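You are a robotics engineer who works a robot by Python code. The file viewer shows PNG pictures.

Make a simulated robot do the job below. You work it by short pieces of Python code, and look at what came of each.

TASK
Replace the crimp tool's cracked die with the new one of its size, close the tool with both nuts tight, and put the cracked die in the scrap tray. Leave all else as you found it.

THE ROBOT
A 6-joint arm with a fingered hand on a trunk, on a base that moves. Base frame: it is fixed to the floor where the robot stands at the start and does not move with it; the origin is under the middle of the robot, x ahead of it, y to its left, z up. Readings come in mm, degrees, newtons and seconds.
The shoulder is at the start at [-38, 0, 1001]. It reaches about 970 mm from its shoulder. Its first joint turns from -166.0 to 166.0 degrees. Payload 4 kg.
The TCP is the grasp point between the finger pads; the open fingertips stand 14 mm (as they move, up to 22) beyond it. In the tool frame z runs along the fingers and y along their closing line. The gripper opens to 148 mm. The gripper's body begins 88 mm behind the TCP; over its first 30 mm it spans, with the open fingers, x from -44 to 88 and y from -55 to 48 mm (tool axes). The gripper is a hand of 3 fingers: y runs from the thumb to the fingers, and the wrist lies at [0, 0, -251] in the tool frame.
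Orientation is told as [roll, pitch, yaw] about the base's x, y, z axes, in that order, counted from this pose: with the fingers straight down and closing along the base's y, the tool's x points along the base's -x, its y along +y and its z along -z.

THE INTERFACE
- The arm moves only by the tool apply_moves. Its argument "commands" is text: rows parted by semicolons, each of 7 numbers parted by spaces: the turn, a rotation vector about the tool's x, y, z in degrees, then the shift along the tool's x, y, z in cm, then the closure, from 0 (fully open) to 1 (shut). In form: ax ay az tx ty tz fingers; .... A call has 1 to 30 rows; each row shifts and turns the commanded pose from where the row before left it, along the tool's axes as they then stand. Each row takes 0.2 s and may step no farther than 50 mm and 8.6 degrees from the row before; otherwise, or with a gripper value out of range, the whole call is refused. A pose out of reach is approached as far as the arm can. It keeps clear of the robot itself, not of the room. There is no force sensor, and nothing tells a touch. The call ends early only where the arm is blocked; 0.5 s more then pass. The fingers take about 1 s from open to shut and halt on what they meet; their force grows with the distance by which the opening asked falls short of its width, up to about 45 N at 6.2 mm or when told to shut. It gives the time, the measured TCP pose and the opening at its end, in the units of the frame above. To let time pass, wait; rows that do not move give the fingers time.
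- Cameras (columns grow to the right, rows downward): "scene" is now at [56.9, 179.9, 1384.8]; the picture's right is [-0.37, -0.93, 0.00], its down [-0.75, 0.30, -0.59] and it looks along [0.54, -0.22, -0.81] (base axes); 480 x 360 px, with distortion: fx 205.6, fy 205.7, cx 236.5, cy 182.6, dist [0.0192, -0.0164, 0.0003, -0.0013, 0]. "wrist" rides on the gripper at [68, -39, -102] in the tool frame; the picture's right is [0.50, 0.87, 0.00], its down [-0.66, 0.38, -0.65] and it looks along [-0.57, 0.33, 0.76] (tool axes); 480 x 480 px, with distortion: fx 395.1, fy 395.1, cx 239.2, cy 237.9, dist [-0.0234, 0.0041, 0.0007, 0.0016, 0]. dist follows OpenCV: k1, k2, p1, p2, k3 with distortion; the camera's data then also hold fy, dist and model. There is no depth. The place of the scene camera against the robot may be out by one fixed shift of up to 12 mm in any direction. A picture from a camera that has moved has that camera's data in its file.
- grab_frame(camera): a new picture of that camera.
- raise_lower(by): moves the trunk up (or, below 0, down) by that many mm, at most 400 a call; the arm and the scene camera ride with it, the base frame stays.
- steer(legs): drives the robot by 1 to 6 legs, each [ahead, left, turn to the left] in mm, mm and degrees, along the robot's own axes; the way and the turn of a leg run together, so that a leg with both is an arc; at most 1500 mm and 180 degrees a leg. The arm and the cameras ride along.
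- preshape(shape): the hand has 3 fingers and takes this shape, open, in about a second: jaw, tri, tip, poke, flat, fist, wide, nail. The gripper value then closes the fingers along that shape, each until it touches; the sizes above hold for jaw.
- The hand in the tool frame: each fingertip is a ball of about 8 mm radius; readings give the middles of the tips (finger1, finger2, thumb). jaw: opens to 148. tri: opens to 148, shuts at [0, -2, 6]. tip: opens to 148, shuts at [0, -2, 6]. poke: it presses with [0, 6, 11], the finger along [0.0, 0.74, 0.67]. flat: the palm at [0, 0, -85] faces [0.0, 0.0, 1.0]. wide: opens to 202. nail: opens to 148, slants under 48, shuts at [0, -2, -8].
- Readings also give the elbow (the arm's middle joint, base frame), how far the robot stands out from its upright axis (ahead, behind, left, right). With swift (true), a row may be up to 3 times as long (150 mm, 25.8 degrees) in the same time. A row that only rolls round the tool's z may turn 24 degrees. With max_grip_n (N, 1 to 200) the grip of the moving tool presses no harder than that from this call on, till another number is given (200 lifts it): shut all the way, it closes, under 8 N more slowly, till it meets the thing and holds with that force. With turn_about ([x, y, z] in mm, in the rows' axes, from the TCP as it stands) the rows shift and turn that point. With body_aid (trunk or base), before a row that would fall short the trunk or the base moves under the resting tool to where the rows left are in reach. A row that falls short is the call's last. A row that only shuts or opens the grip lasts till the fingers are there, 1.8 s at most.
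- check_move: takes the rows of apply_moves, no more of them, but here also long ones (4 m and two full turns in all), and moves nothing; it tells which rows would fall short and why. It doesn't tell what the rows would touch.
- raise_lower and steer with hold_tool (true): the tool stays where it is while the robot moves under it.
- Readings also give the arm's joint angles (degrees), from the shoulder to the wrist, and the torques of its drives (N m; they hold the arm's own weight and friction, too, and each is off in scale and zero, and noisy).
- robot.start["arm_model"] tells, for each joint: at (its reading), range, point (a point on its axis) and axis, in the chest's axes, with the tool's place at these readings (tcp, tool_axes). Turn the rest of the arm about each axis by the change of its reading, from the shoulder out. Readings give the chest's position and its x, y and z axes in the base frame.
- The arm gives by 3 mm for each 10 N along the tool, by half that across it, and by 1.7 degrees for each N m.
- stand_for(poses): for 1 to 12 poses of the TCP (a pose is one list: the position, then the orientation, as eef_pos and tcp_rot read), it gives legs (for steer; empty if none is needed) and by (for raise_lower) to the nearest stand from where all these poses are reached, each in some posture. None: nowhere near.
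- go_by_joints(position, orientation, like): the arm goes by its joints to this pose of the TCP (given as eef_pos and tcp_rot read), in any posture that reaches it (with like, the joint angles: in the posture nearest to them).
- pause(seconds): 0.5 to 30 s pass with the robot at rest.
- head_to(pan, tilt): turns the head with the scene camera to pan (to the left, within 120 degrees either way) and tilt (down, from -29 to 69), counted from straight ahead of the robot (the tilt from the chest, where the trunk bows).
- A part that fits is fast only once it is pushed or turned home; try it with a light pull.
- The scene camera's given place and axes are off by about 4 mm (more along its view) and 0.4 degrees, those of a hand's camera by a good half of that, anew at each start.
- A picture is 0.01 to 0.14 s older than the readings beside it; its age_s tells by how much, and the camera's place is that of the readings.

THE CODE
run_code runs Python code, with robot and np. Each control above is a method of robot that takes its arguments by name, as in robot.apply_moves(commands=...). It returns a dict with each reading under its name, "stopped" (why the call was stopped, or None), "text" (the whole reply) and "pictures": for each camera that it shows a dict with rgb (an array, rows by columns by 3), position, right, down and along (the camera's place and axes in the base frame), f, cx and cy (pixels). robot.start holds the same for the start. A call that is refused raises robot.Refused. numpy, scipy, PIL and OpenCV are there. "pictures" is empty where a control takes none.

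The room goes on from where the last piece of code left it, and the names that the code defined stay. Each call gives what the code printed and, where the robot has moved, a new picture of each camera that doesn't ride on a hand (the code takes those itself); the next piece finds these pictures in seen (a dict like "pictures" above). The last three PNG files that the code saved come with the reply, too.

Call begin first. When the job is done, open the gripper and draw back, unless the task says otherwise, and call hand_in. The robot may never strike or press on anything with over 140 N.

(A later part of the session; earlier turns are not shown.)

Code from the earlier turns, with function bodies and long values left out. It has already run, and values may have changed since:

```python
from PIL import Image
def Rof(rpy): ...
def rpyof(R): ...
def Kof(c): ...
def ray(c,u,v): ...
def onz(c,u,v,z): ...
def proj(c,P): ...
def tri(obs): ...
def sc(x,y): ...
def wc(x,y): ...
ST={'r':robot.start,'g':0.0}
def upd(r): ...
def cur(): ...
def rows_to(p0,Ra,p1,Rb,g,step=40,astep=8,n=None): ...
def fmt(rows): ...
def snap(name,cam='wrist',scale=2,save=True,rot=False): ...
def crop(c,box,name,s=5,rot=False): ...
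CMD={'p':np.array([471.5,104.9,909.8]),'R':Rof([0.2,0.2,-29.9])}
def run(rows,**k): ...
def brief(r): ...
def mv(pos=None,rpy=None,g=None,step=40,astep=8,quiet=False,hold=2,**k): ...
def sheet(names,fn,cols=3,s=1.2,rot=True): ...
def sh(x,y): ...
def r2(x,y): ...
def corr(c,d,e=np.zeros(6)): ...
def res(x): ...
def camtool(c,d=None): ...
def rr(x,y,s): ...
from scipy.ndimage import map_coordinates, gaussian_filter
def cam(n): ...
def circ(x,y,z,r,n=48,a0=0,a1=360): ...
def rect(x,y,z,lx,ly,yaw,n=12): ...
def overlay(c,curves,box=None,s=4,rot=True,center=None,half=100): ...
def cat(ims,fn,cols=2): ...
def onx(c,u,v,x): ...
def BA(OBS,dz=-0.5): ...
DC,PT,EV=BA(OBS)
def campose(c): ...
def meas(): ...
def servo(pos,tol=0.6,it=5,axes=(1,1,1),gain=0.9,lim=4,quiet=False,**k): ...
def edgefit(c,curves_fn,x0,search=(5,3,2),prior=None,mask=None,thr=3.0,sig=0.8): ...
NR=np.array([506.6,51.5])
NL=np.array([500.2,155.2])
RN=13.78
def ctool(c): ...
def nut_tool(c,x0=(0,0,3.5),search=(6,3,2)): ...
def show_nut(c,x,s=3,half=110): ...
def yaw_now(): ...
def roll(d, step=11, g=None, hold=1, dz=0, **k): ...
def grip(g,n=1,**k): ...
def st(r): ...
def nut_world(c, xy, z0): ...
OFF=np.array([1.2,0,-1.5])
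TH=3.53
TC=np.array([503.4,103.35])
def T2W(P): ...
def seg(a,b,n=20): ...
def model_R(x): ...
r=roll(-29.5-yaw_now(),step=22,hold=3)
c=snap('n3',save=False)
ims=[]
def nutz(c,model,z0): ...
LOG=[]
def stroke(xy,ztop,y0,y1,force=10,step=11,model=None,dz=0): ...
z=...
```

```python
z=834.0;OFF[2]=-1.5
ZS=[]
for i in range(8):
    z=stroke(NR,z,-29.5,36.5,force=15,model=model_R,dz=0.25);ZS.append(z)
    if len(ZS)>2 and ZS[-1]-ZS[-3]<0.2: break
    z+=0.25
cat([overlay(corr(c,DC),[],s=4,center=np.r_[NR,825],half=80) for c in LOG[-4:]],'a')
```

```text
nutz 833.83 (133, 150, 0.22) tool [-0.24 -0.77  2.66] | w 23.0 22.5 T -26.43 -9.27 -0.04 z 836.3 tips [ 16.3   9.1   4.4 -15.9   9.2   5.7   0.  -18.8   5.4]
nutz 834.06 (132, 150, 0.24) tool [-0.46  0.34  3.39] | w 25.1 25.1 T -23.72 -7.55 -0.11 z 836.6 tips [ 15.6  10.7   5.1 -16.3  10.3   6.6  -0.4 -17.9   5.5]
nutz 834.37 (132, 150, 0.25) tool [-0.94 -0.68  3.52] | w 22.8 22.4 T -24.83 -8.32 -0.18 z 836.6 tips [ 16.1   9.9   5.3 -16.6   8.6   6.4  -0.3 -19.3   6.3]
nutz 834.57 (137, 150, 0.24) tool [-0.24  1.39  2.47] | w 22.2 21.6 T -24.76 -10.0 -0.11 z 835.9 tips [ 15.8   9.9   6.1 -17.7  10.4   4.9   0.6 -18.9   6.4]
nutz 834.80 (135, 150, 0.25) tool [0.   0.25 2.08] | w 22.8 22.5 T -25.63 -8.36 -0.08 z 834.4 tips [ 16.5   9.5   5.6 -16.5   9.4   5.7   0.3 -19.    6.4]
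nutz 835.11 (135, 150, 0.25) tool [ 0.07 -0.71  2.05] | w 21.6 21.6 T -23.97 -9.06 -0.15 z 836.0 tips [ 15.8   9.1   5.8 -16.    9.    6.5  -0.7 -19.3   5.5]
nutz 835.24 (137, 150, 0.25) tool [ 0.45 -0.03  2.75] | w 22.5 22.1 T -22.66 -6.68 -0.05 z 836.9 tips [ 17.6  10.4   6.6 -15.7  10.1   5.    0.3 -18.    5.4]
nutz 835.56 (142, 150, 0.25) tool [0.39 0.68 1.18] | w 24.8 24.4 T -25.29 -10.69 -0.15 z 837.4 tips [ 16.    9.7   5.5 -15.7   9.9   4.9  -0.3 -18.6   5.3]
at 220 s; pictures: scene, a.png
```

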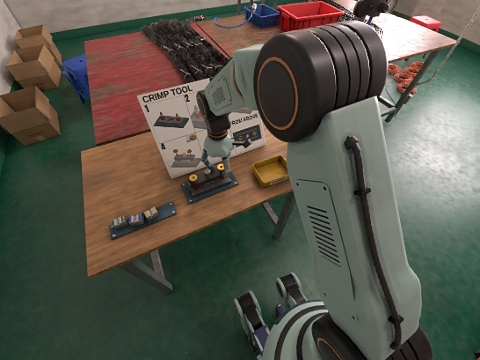

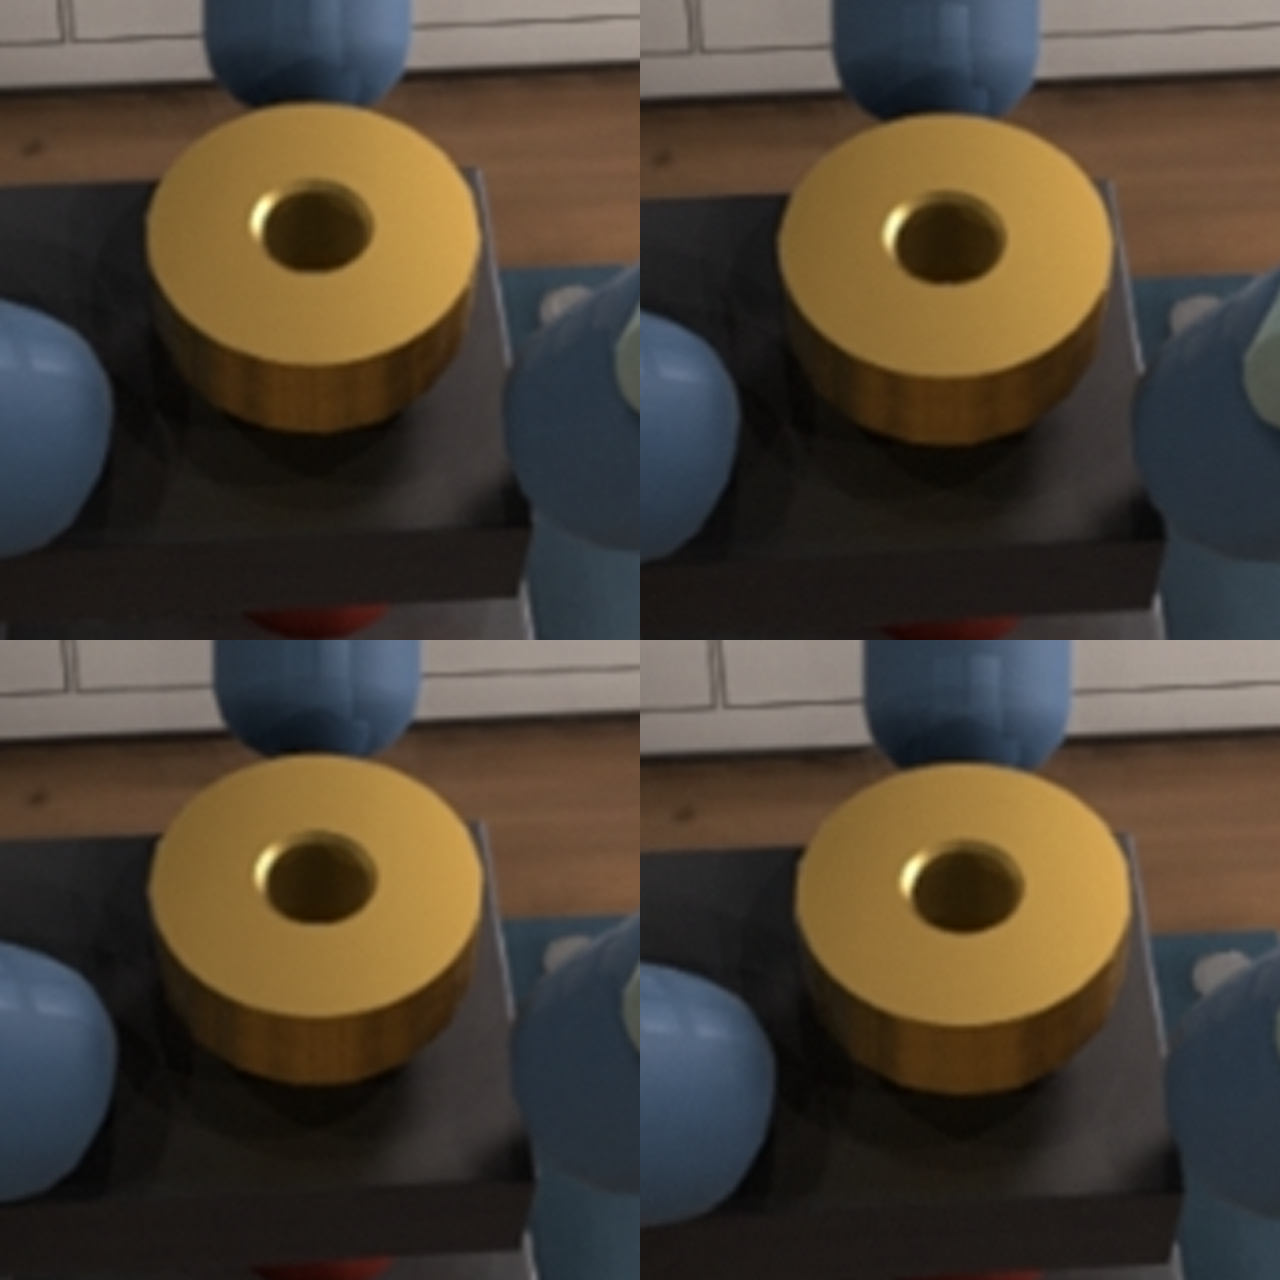

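```python
for i in range(8):
    z=stroke(NR,z,-29.5,36.5,force=15,model=model_R,dz=0.25);ZS.append(z)
    if len(ZS)>2 and ZS[-1]-ZS[-3]<0.2: break
    z+=0.25
cat([overlay(corr(c,DC),[],s=4,center=np.r_[NR,825],half=80) for c in LOG[-4:]],'a')
```

```text
nutz 835.75 (136, 150, 0.25) tool [-0.23  0.52  1.47] | w 25.5 24.5 T -24.72 -9.8 -0.03 z 836.8 tips [ 17.    8.8   5.1 -16.5   8.7   4.8   0.1 -19.    5.7]
nutz 835.94 (137, 150, 0.25) tool [-0.27 -0.45  0.82] | w 23.7 23.3 T -25.68 -9.8 -0.05 z 835.0 tips [ 16.7   9.6   5.6 -16.1  10.6   5.   -0.4 -18.8   5.6]
nutz 836.14 (137, 150, 0.25) tool [-0.4   0.01  1.02] | w 21.8 22.6 T -25.78 -11.11 -0.09 z 836.0 tips [ 16.1   9.1   6.2 -16.6   9.9   6.6   1.  -19.2   6.2]
nutz 836.36 (139, 150, 0.24) tool [ 0.41 -0.16  1.01] | w 22.7 23.6 T -25.22 -10.61 -0.06 z 837.7 tips [ 15.8   9.4   5.2 -16.   10.1   4.4  -0.1 -19.6   6. ]
nutz 836.75 (137, 150, 0.24) tool [-0.04 -0.44  0.1 ] | w 23.8 23.8 T -25.29 -8.25 -0.14 z 835.9 tips [ 15.6  10.1   5.2 -16.6   9.8   5.    0.  -19.3   6.1]
nutz 836.90 (141, 150, 0.25) tool [0.37 0.38 0.37] | w 24.2 23.9 T -24.7 -7.45 -0.07 z 836.2 tips [ 17.4   9.4   5.1 -15.7   9.4   5.8  -0.3 -18.8   5.6]
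nutz 836.66 (140, 150, 0.23) tool [ 0.78 -0.42 -0.42] | w 23.3 23.2 T -25.23 -8.39 -0.08 z 836.2 tips [ 15.9   9.6   5.9 -15.7   8.8   4.8  -0.4 -18.7   6.1]
at 267 s; pictures: scene, a.png
```

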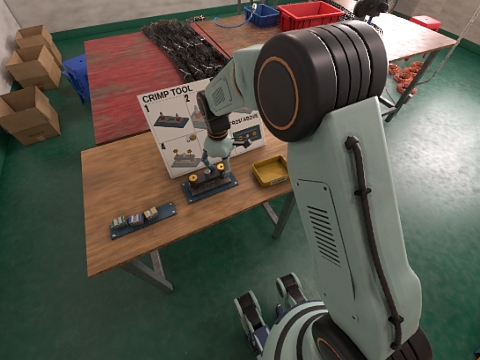

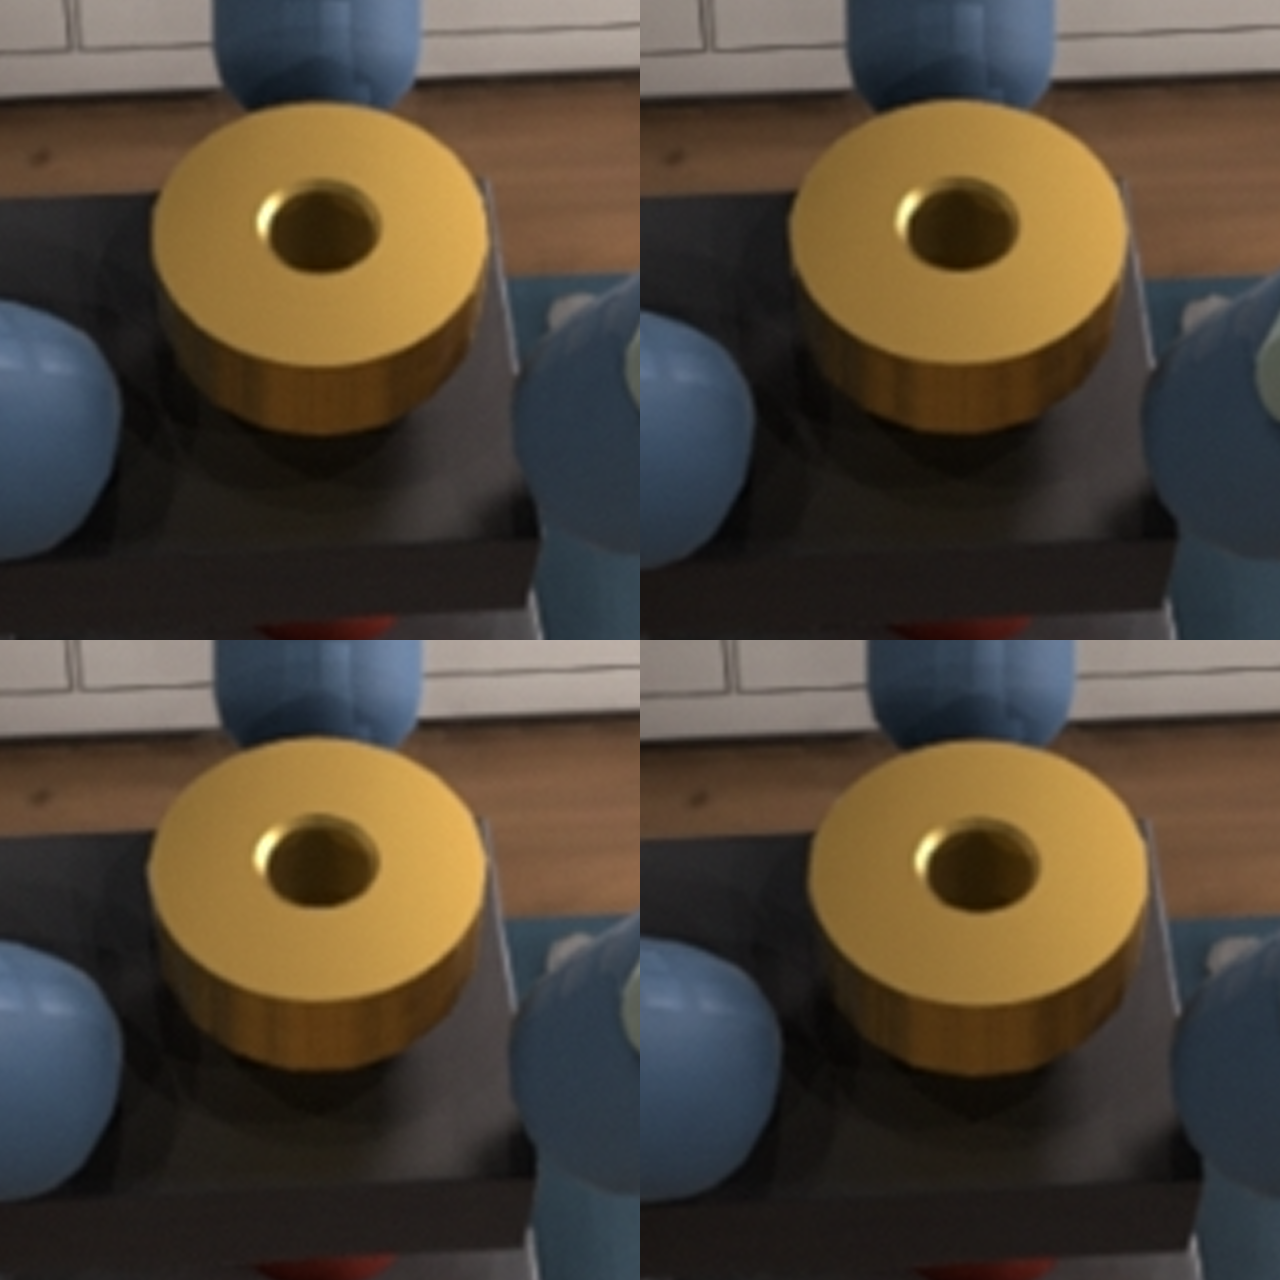

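```python
r=roll(3.5-yaw_now(),step=17,hold=2);brief(r)
def vservo(want,xy,ztop,tol=0.5,it=6,ztol=0.8):
    # bring the nut's top centre to 'want' in the tool frame
    for i in range(it+1):
        c=snap('n',save=False);x,P,q=nut_world(c,xy,ztop)
        e=campose(c)[1]@(x-np.array(want))
        print('  vs',x,q,'cmd',CMD['p'])
        if (np.abs(e[:2]).max()<tol and abs(e[2])<ztol) or i==it: break
        mv(CMD['p']+0.8*np.clip(e,-2.5,2.5),quiet=True,hold=3)
    return x
vservo([0,0,2.3],NR,836.7)
r=grip(1.0,2,max_grip_n=8);st(r)
c=snap('n',save=False);print(nut_tool(c,(0,0,2)))
for i in range(4):
    r=mv(CMD['p']+[0,0,1.5],quiet=True);st(r)
    c=snap('n',save=False);x,q=nut_tool(c,(0,0,2));print(x,q)
    if r['joint torques'][1]<-30: break
cat([show_nut(c,x,s=4,half=130)],'a',1)
```

```text
t 267.4 pos [507.6, 51.6, 835.8] rot [0.2, -0.1, 3.4] w 39.5 err [-0.25  0.7  -3.4 ] [ 0.21 -0.09 -0.1 ] J [-5.7, 25.8, 0.0, 92.4, -1.2, 50.5, -87.0] 
  vs [ 0.27 -0.27 -0.63] (72, 72, 0.02) cmd [507.85  50.9  839.2 ]
  vs [-0.33 -0.47  2.1 ] (71, 72, 0.23) cmd [507.65  50.66 841.2 ]
yaw 3.5 cmd 3.5 [505.9, 50.9, 837.8] w 23.9 T [-1.33, -25.23, 0.45, -8.97, 0.61, 0.01, -0.05] tips [ 15.9   8.8   5.7 -16.9   9.3   5.    0.  -18.9   5.1]
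(array([-0.82,  0.51,  1.87]), (72, 72, 0.22))
yaw 3.5 cmd 3.5 [506.6, 50.1, 840.9] w 23.9 T [-1.1, -25.01, 0.66, -8.93, 0.58, 0.07, -0.1] tips [ 15.9   8.8   5.7 -16.9   9.3   5.    0.  -18.9   5.1]
[-0.79  0.46  2.01] (72, 72, 0.23)
yaw 3.5 cmd 3.5 [507.2, 53.1, 841.1] w 23.8 T [-0.19, -24.47, 0.39, -8.34, 0.3, 0.07, -0.11] tips [ 16.6   9.8   5.8 -16.9   9.3   5.    0.  -18.9   5.1]
[-0.75  0.67  1.84] (72, 72, 0.24)
yaw 3.5 cmd 3.5 [506.4, 51.0, 842.6] w 23.8 T [-0.47, -24.28, 0.46, -8.36, 0.19, 0.12, -0.07] tips [ 15.8   8.9   6.4 -16.9   9.3   5.    0.  -18.9   5.1]
[-0.58  0.67  1.82] (72, 72, 0.24)
yaw 3.5 cmd 3.5 [507.4, 52.1, 843.6] w 23.8 T [0.06, -24.55, 0.36, -8.64, 0.29, 0.09, -0.04] tips [ 15.8   8.9   6.4 -16.9   9.3   5.    0.  -18.9   5.1]
[-0.55  0.65  1.78] (71, 72, 0.22)
at 273 s; pictures: scene, a.png
```

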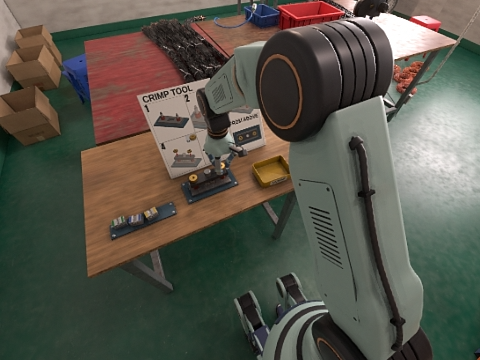

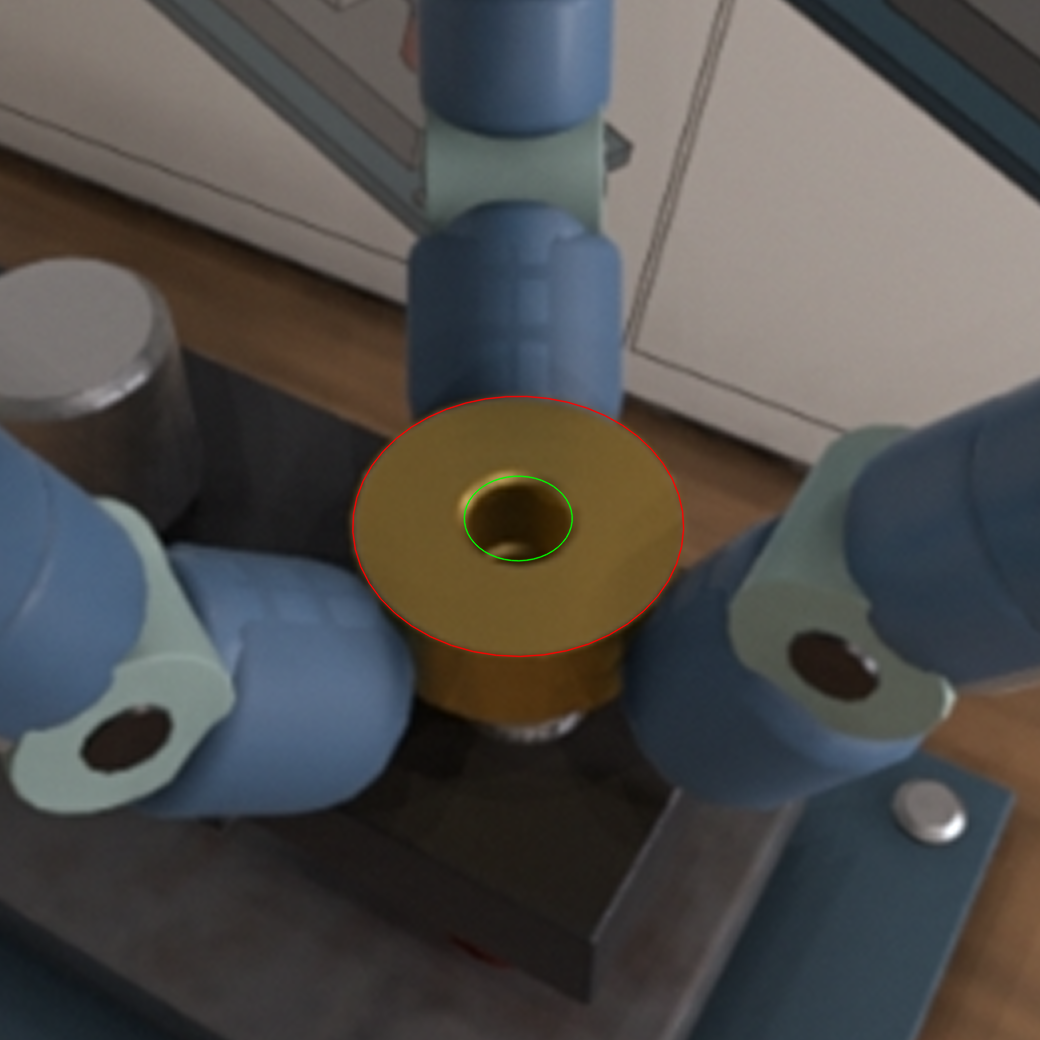

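```python
r=mv(CMD['p']+[0,0,10],step=4)
r=mv(CMD['p']+[0,0,20],step=10)
c=snap('stud1',save=False);x,q=nut_tool(c,(0,0,2));print(x,q)
ims=[overlay(corr(c,DC),[],s=4,center=np.r_[NR,835],half=100)]
PR=np.array([412.,30.])
r=mv([*PR,875],step=25)
r=mv([*PR,790],step=20)
def lower_to(z,xy=None,step=1.5,tq=None,maxover=4,verbose=True):
    # go down until the measured z is reached or the arm is held up
    for i in range(40):
        m=meas()
        if verbose: print('  z %.1f cmd %.1f'%(m[2],CMD['p'][2]),m[:2],ST['r']['joint torques'][1],ST['r']['joint torques'][3])
        if m[2]<z+0.4 or CMD['p'][2]<z-maxover: break
        d=min(max(step*0.6,(m[2]-z)*0.6),6)
        mv(CMD['p']-[0,0,d],quiet=True,step=3)
    return m
m=lower_to(774.8,maxover=2.5)
c=snap('n',save=False);x,q=nut_tool(c,(0,0,2));print(x,q);ims.append(show_nut(c,x,s=4,half=100))
cat(ims,'a')
```

```text
t 273.8 pos [507.1, 51.7, 855.1] rot [0.3, -0.1, 3.5] w 23.7 err [-0.55  1.04 -2.1 ] [ 0.31 -0.08  0.  ] J [-5.7, 24.2, 0.0, 91.8, -1.2, 52.7, -87.2] 
t 274.7 pos [508.2, 51.9, 875.0] rot [0.3, -0.1, 3.5] w 23.7 err [ 0.55  1.24 -2.2 ] [ 0.31 -0.08  0.  ] J [-5.7, 22.7, 0.0, 90.6, -1.2, 55.3, -87.3] 
[-0.55  0.53  1.82] (72, 72, 0.23)
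t 276.1 pos [410.9, 30.3, 872.8] rot [0.3, -0.2, 3.5] w 23.7 err [-1.1  0.3 -2.2] [ 0.31 -0.18  0.  ] J [-4.1, 10.2, 0.0, 112.3, -0.9, 46.0, -88.9] 
t 277.5 pos [410.5, 33.4, 787.0] rot [0.3, -0.1, 3.5] w 23.7 err [-1.5  3.4 -3. ] [ 0.31 -0.08  0.  ] J [-4.3, 19.6, 0.0, 115.0, -1.2, 34.1, -88.3] 
  z 787.1 cmd 790.0 [410.84  32.97] -21.75 -6.48
  z 782.0 cmd 784.0 [411.62  32.35] -20.54 -6.7
  z 778.0 cmd 779.7 [410.28  30.45] -21.79 -6.64
  z 776.8 cmd 777.8 [411.32  30.97] -21.85 -6.44
  z 775.8 cmd 776.6 [410.98  30.42] -20.53 -6.34
  z 775.5 cmd 775.7 [411.44  30.56] -19.7 -5.56
  z 775.2 cmd 774.8 [411.52  30.27] -18.79 -5.31
  z 774.5 cmd 773.9 [411.28  31.19] -16.53 -4.45
[-0.74  1.49  1.82] (72, 72, 0.23)
at 283 s; pictures: scene, a.png
```

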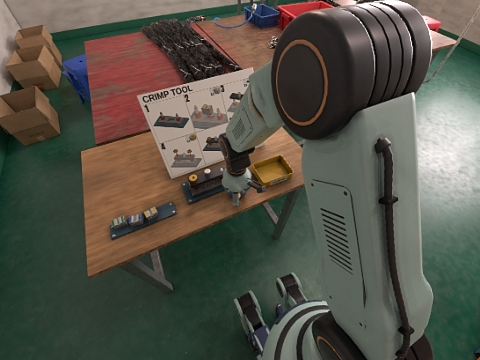

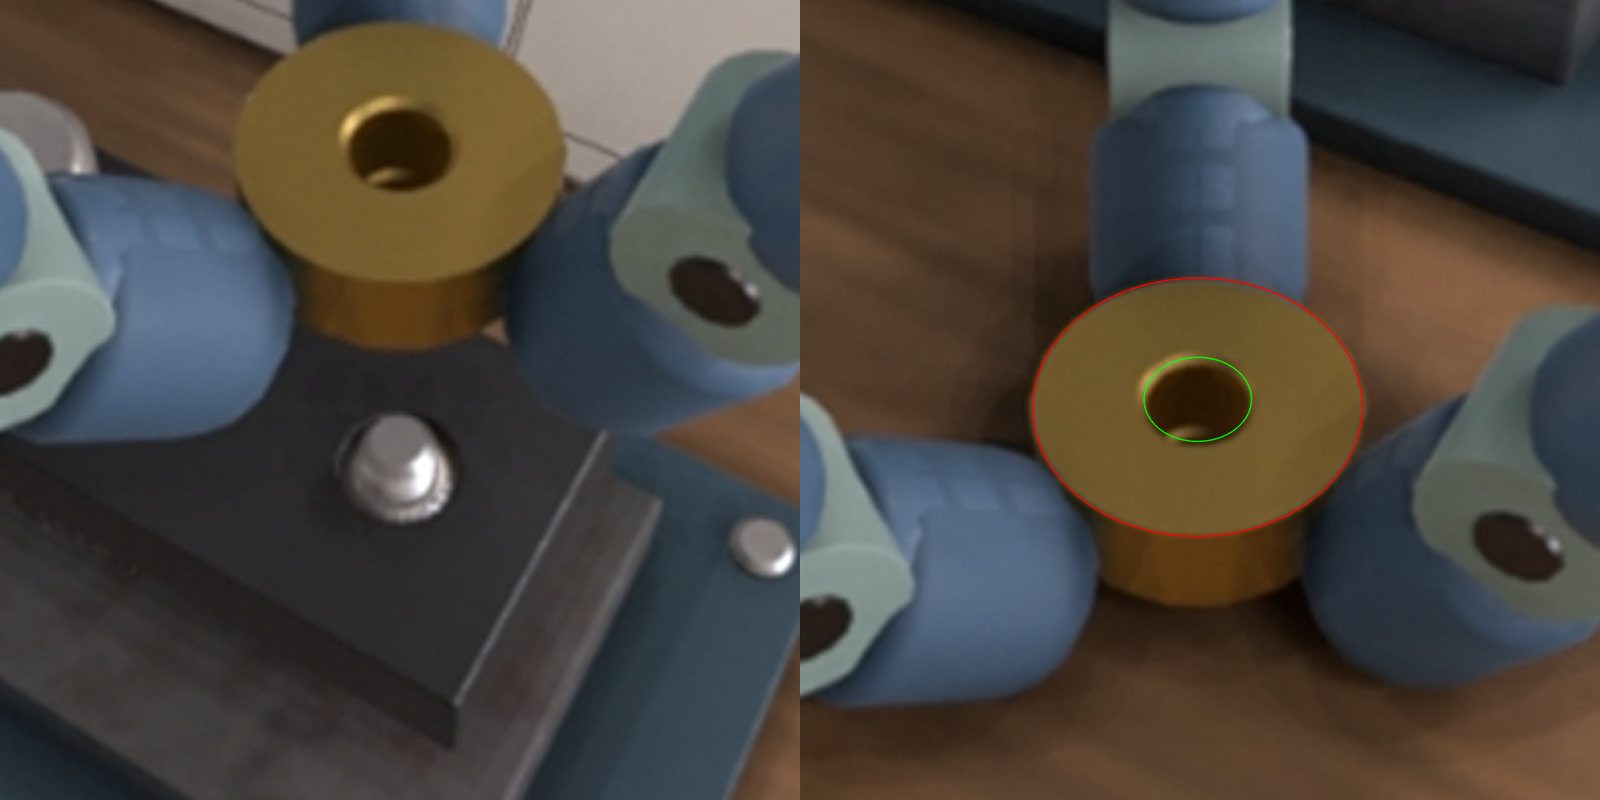

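```python
r=mv(CMD['p']+[0,0,1.8],quiet=True)
r=grip(0.72,2)
r=mv(CMD['p']+[0,0,25],step=6)
c=snap('n',save=False);x,P,q=nut_world(c,PR,773);print(x,P,q);NUT1=P.copy()
ims=[show_nut(c,x,s=3,half=130)]
CMD['p']=CMD['p']-[0,0,3]
r=mv([*PR,875],step=30)
r=mv([*NL,875],[0,0,-56.5],step=25)
r=mv([*NL,848],step=10,hold=3,g=0.74)
c=snap('n',save=False);x,P,q=nut_world(c,NL,832.6);print(x,P,q)
ims.append(show_nut(c,x,s=3,half=130));cat(ims,'a')
```

```text
t 286.7 pos [412.1, 31.1, 797.4] rot [0.1, 0.0, 3.3] w 41.6 err [ 0.1   1.1  -3.28] [ 0.1   0.01 -0.2 ] J [-4.1, 18.4, 0.0, 114.7, -1.1, 35.5, -88.6] 
[ 0.91 -1.96 27.09] [410.96  29.72 771.01] (72, 72, 0.23)
t 287.8 pos [413.2, 29.1, 874.4] rot [0.1, 0.0, 3.3] w 41.6 err [ 1.2 -0.9 -0.6] [ 0.1   0.01 -0.2 ] J [-3.9, 10.3, 0.0, 111.7, -0.8, 46.5, -89.1] 
t 290.3 pos [498.0, 155.6, 876.9] rot [0.0, 0.0, -56.4] w 41.6 err [-2.2  0.4  1.9] [ 0.  -0.   0.1] J [-17.3, 24.6, 0.0, 87.6, -4.0, 57.0, -14.5] 
t 291.5 pos [498.7, 155.9, 848.8] rot [0.0, 0.0, -56.3] w 36.7 err [-1.5  0.7  0.8] [ 0.  -0.   0.2] J [-17.1, 26.7, 0.0, 89.0, -4.1, 53.5, -14.5] 
[-1.56  1.42 17.18] [500.36 154.86 832.21] (72, 72, 0.03)
at 292 s; pictures: scene, a.png
```

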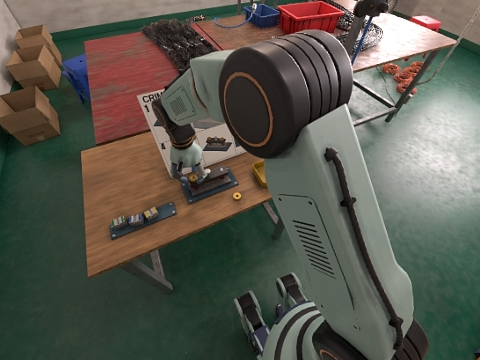

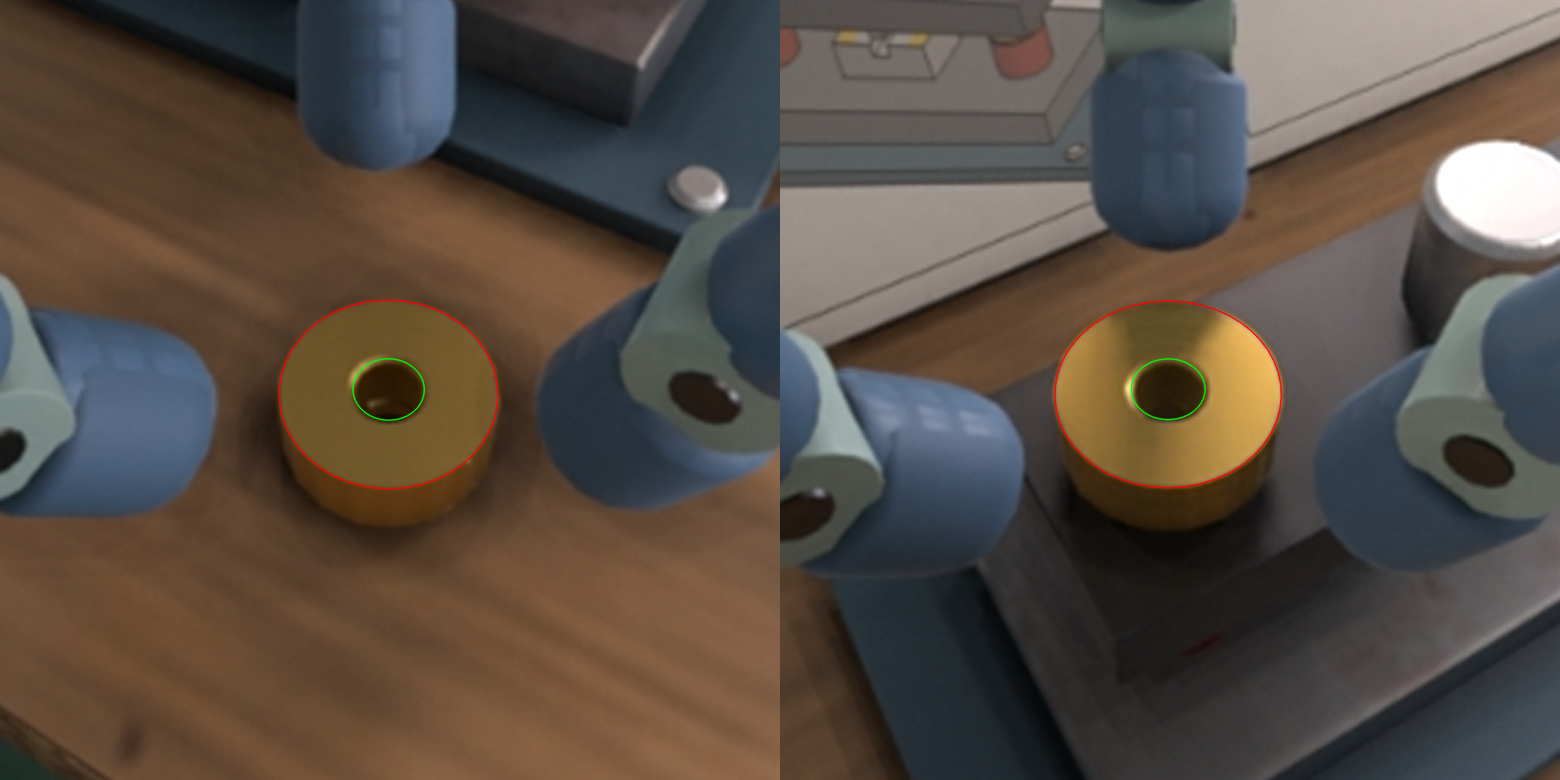

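```python
r=mv([NL[0]+1.2,NL[1]-0.5,836.5],step=3,hold=3)
r=roll(-33,step=11,hold=3)
vservo([0,0,3.7],NL,832.6)
c=snap('L0',save=False)
def model_L(x):
    t=x[:3];hx=19.5;hy=69.2
    return [c_-t for c_ in [circ(*NL,x[3],RN,72),T2W(seg([-hx,hy-1,818],[-hx,55,818],12)),T2W(seg([-hx+1,hy,818],[0,hy,818],14)),T2W(seg([-hx+1,hy,804.2],[hx-6,hy,804.2],20)),T2W(seg([-hx,36,818],[-hx,10,818])),T2W(seg([hx,50,818],[hx,25,818]))]]
x,q=nutz(c,model_L,832.6);print(x,q)
ims=[overlay(corr(c,DC),model_L(x),s=3,center=np.r_[NL,825]-x[:3],half=125)]
r=grip(1.0,2,max_grip_n=30);st(r)
FAC=[snap('f',save=False)]
for i in range(11):
    r=roll(6,hold=2);st(r);FAC.append(snap('f',save=False))
r=grip(0.74,2)
cat(ims,'a',1)
def unwrap(c,x,zs=np.linspace(1,9,17),a=np.radians(np.arange(-75,15,0.25))):
    ct=ctool(c);out=[]
    for dz in zs:
        P=np.c_[x[0]+13.9*np.cos(a),x[1]+13.9*np.sin(a),np.full(len(a),x[2]+dz)]
        uv=proj(ct,P);out.append(np.stack([map_coordinates(c['rgb'][...,k].astype(float),[uv[:,1],uv[:,0]],order=3) for k in range(3)],-1))
    return np.array(out)
def facets(FAC,fn):
    rows=[]
    for c in FAC:
        x,q=nut_tool(c,(0,0,3));u=unwrap(c,x)
        g=u[...,0]+u[...,1];g=g/np.median(g[:,120:240])
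        rows.append(np.clip(128+(g-1)*300,0,255));rows.append(np.zeros((2,g.shape[1])))
    Image.fromarray(np.vstack(rows).astype(np.uint8)).resize((1080,len(FAC)*19*4),Image.BICUBIC).save(fn+'.png')
facets(FAC,'b')
```

```text
t 293.0 pos [501.1, 154.9, 836.9] rot [0.0, 0.0, -56.3] w 36.7 err [-0.3  0.2  0.4] [ 0.  -0.   0.2] J [-16.9, 27.8, 0.0, 89.0, -4.2, 52.4, -14.6] 
  vs [-0.35 -0.13  4.42] (72, 72, 0.02) cmd [501.4 154.7 836.5]
[ -0.57   0.6    1.73 834.11] (142, 158, 0.22)
yaw -89.3 cmd -89.5 [499.1, 155.9, 836.4] w 21.3 T [-1.28, -29.51, 0.55, -10.45, 0.04, 0.12, -0.05] tips [ 14.9   8.7   5.6 -15.9   9.7   5.8  -0.1 -18.9   6.3]
yaw -83.9 cmd -83.5 [500.8, 156.7, 835.1] w 21.6 T [-0.48, -29.67, 0.37, -10.96, -0.17, -0.16, -0.19] tips [ 13.7  10.4   4.8 -17.3   8.7   5.3   0.4 -17.4   6. ]
yaw -77.3 cmd -77.5 [500.8, 156.2, 835.0] w 21.6 T [-0.16, -29.38, 0.51, -11.91, -0.19, -0.36, -0.19] tips [ 13.3  11.    4.1 -17.9   7.    5.4   0.4 -17.4   6. ]
yaw -71.7 cmd -71.5 [501.0, 152.7, 836.7] w 22.0 T [-4.91, -29.02, 0.46, -11.59, 1.63, -0.14, -0.09] tips [ 18.    8.3   5.7 -13.9   9.8   4.8   0.4 -17.4   6. ]
yaw -65.4 cmd -65.5 [500.3, 149.4, 834.4] w 17.9 T [-10.81, -28.63, 0.49, -13.26, 3.42, -1.31, -0.1] tips [ 10.  -14.1  -2.8  -2.6  19.4   2.4  -0.6 -15.1   5.7]
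yaw -59.5 cmd -59.5 [500.7, 149.5, 834.5] w 18.1 T [-11.24, -27.92, 0.45, -11.15, 3.62, -0.71, -0.13] tips [ 10.  -14.1  -2.8  -2.6  19.4   2.4  -0.6 -15.1   5.7]
yaw -53.6 cmd -53.5 [501.2, 149.1, 836.5] w 18.1 T [-10.6, -27.84, 0.58, -10.54, 3.49, -0.54, -0.11] tips [ 10.  -14.1  -2.8  -2.6  19.4   2.4  -0.6 -15.1   5.7]
yaw -47.5 cmd -47.5 [502.2, 150.0, 835.4] w 18.0 T [-10.85, -29.29, 0.57, -11.19, 3.53, -0.51, -0.05] tips [ 10.  -14.1  -2.8  -2.6  19.4   2.4  -0.6 -15.1   5.7]
yaw -41.5 cmd -41.5 [502.6, 150.2, 835.4] w 18.0 T [-11.07, -29.31, 0.39, -9.91, 3.55, 0.13, -0.11] tips [ 10.  -14.1  -2.8  -2.6  19.4   2.4  -0.6 -15.1   5.7]
yaw -35.5 cmd -35.5 [503.4, 150.6, 836.3] w 18.0 T [-10.96, -28.63, 0.53, -9.78, 3.46, 0.23, -0.1] tips [ 10.  -14.1  -2.8  -2.6  19.4   2.4  -0.6 -15.1   5.7]
yaw -29.6 cmd -29.5 [503.8, 151.0, 836.3] w 18.0 T [-11.68, -28.22, 0.72, -8.59, 3.74, 0.68, -0.09] tips [ 10.  -14.1  -2.8  -2.6  19.4   2.4  -0.6 -15.1   5.7]
yaw -23.5 cmd -23.5 [504.2, 151.8, 837.3] w 17.5 T [-11.24, -27.34, 0.58, -7.07, 3.69, 1.23, -0.11] tips [ 10.  -14.1  -2.8  -2.6  19.4   2.4  -0.6 -15.1   5.7]
at 307 s; pictures: scene, a.png, b.png
```

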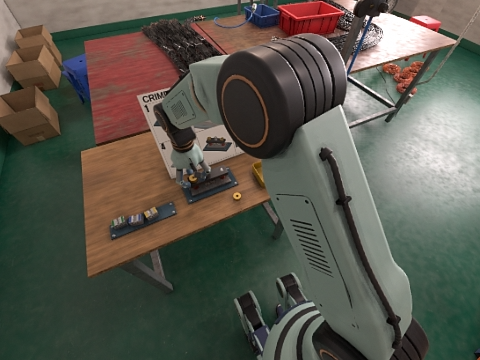

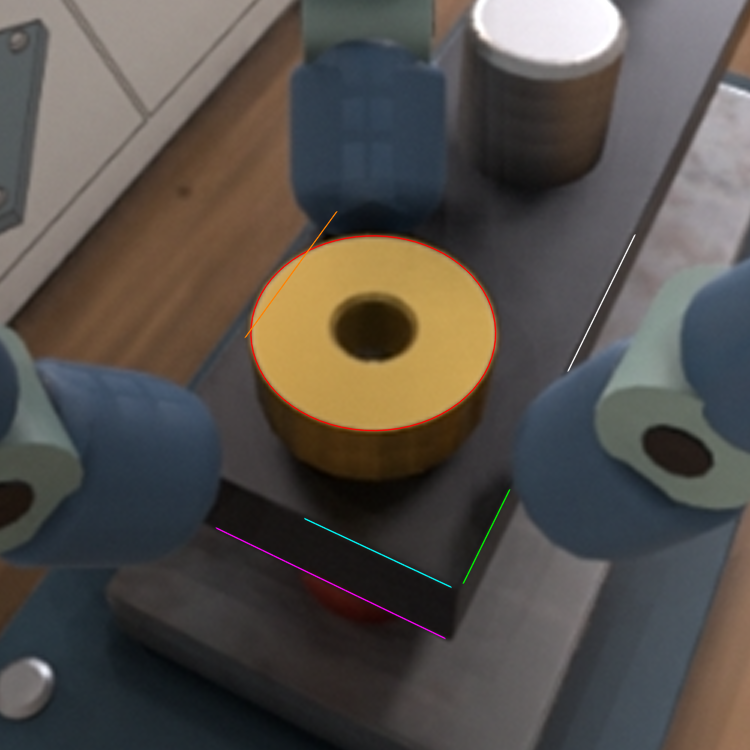

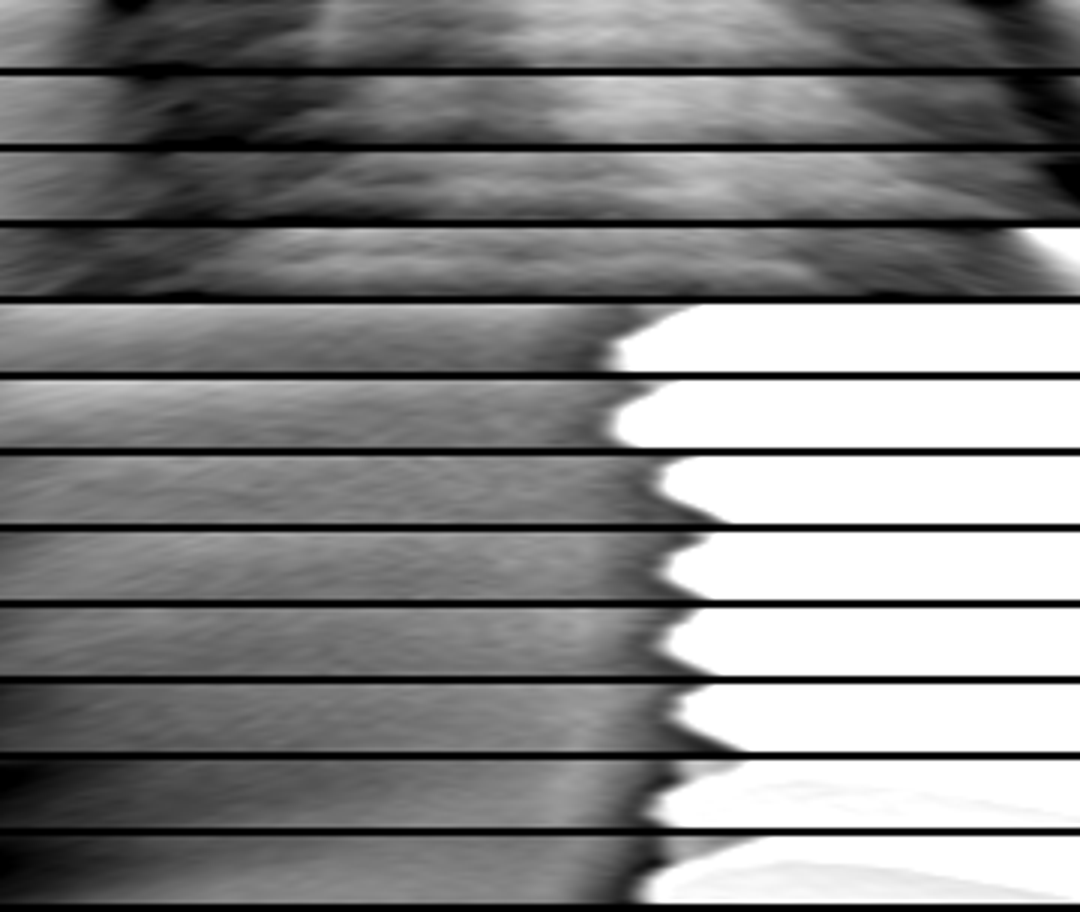

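```python
st(ST['r'])
c=snap('n',save=False)
ims=[overlay(ctool(k),[],s=2,center=[0,0,3],half=150) for k in (FAC[2],FAC[3],FAC[4],FAC[8],FAC[11],c)]
cat(ims,'a',3)
```

```text
yaw -23.3 cmd -23.5 [500.3, 156.3, 837.5] w 37.6 T [-1.01, -24.91, 0.82, -8.45, 0.24, 0.02, -0.07] tips [ 24.2  13.5   6.3 -22.3  13.8   5.   -0.1 -26.6   6.5]
at 307 s; pictures: a.png
```

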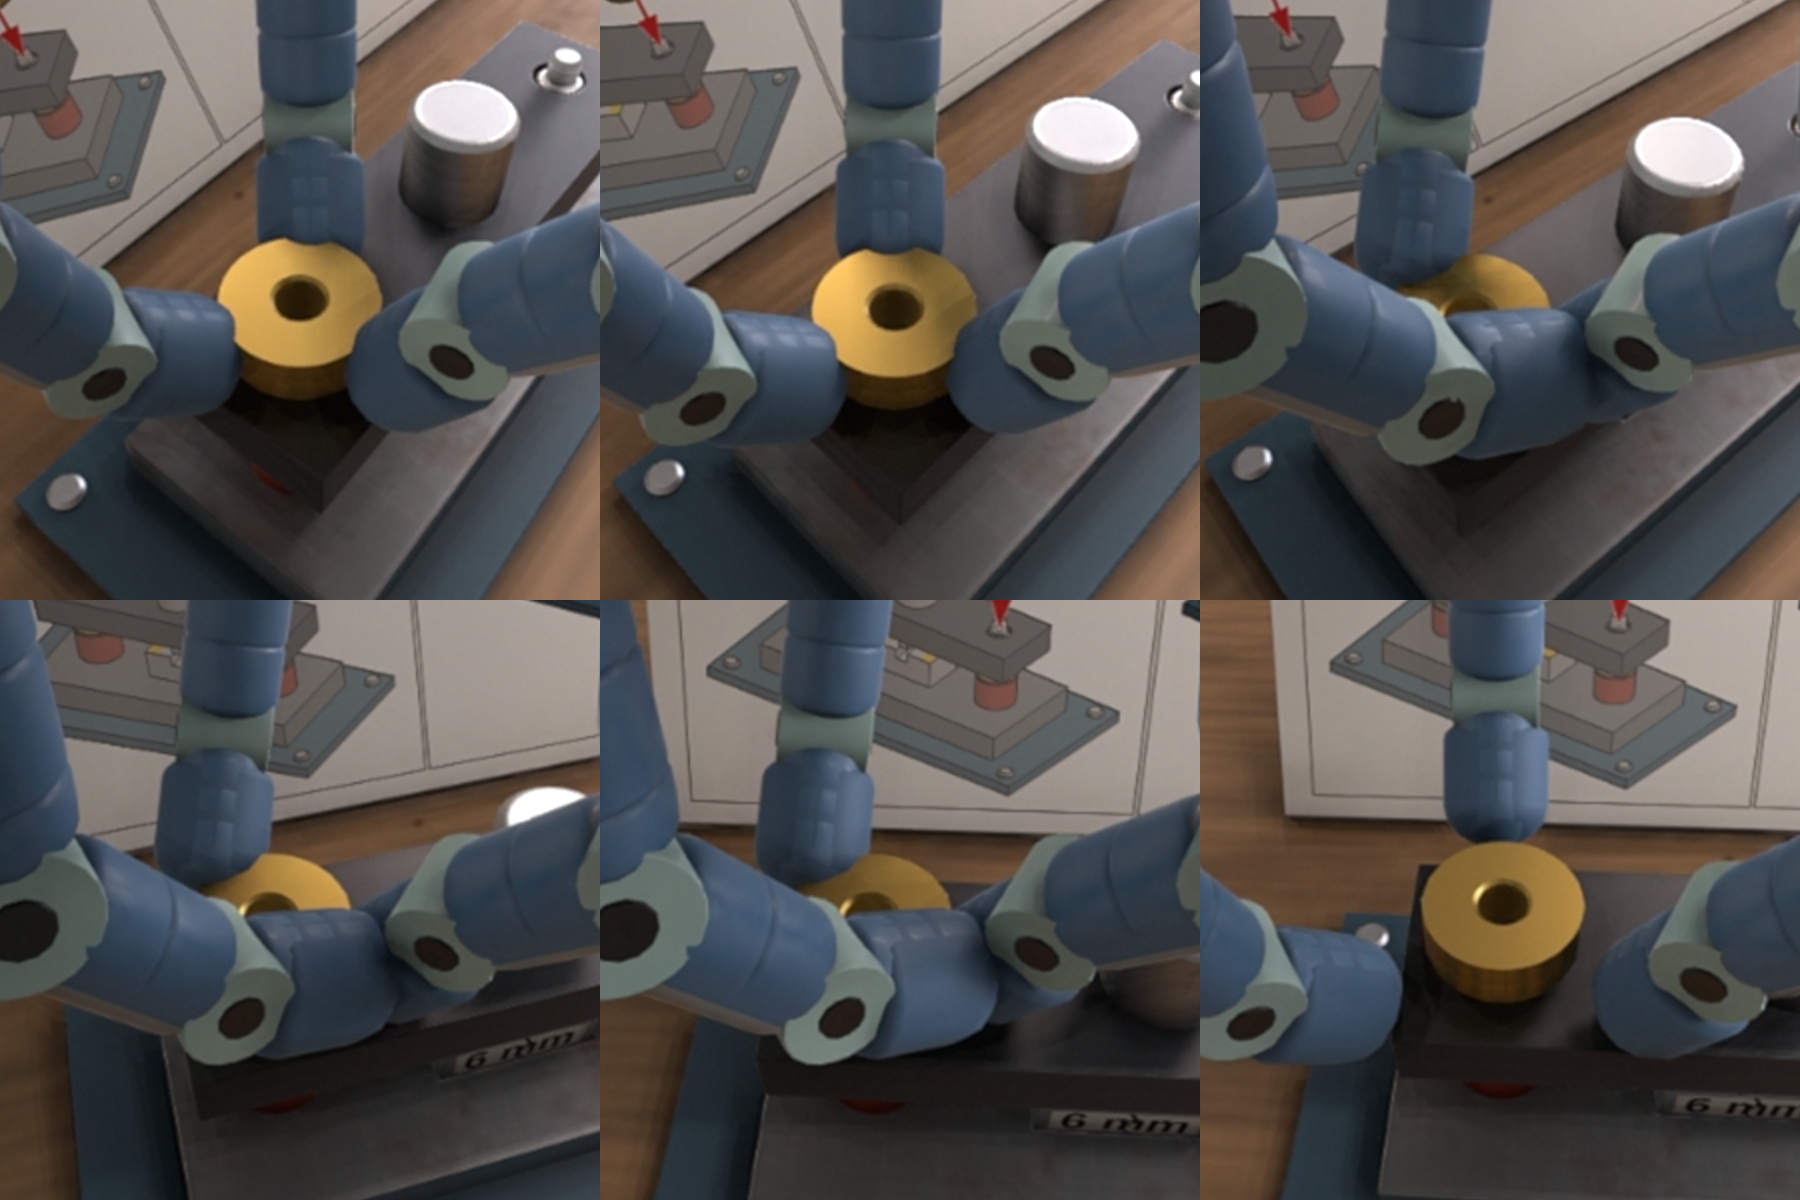

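```python
def model_L(x):
    t=x[:3];hx=19.5;hy=69.2
    return [c_-t for c_ in [circ(*NL,x[3],RN,72),T2W(seg([-hx,hy-4,818],[-hx,42,818])),T2W(seg([6,hy,818],[hx-1,hy,818],10)),T2W(seg([hx,36,818],[hx,12,818])),T2W(seg([-hx,hy-1,804.2],[-hx,20,804.2]))]]
x,q=nutz(c,model_L,832.9);print(x,q)
ims=[overlay(corr(c,DC),model_L(x),s=3,center=np.r_[NL,825]-x[:3],half=125)]
def stroke2(xy,ztop,y0,y1,force=15,step=11,model=None,meas_at='end',want=3.0,dz=0):
    if abs(y0-yaw_now())>.1: roll(y0-yaw_now(),step=17,hold=3)
    c=snap('n',save=False);x,P,q=nut_world(c,xy,ztop)
    if meas_at=='start': xm,qm=nutz(c,model,ztop);LOG.append(c)
    e=campose(c)[1]@(x-[0,0,want]);e=np.clip(e,-2,2)
    e[:2]*=0.6;e[2]=0.6*e[2] if abs(e[2])>0.6 else 0
    if np.abs(e).max()>0.35: mv(CMD['p']+e,quiet=True,hold=1)
    r0=grip(1.0,2,max_grip_n=force)
    r=roll(y1-y0,step=step,dz=dz)
    tips=np.array(r['fingertips']);snap('n2',save=False)
    grip(0.74,2)
    if meas_at=='end': c=snap('n',save=False);xm,qm=nutz(c,model,ztop);LOG.append(c)
    ang=np.degrees(np.arctan2(tips[:2,1],tips[:2,0]))-[30,150]
    print('nutz %.2f'%xm[3],qm,'tool',x,'w',r['width'],'T',r['joint torques'][0],r['joint torques'][1],r['joint torques'][-1],'z',r['eef_pos'][2],'fing',ang)
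    return xm[3],r
z=x[3];ZS=[z]
for i in range(6):
    z,r=stroke2(NL,z,-89.5,-23.5,model=model_L,want=max(2.0,836.3-z),dz=0.2);ZS.append(z)
    if abs(r['joint torques'][0])>5: break
ims.append(overlay(corr(LOG[-1],DC),[],s=3,center=np.r_[NL,825],half=125));cat(ims,'a')
```

```text
[ -0.49  -0.39  -1.67 832.22] (130, 142, 0.26)
nutz 832.23 (131, 142, 0.25) tool [-0.52  0.45  4.94] w 21.8 T -0.28 -25.94 -0.08 z 837.8 fing [-1.74 -1.02]
nutz 832.61 (131, 142, 0.29) tool [ 0.46 -0.1   4.16] w 23.4 T -1.5 -24.54 -0.13 z 836.1 fing [ 2.56 -2.77]
nutz 832.87 (130, 142, 0.26) tool [0.23 0.62 4.08] w 23.8 T -3.05 -25.91 -0.11 z 836.0 fing [-0.18  1.87]
nutz 833.18 (132, 142, 0.28) tool [-0.6   0.5   3.02] w 23.2 T 0.33 -25.96 -0.12 z 835.5 fing [0.39 0.79]
nutz 833.27 (131, 142, 0.26) tool [0.18 0.67 3.19] w 23.9 T -1.24 -24.7 -0.16 z 835.7 fing [-0.18  3.86]
nutz 833.60 (129, 142, 0.27) tool [0.84 0.03 3.54] w 23.0 T -0.83 -26.04 -0.11 z 836.7 fing [ 2.31 -2.63]
at 344 s; pictures: scene, a.png
```

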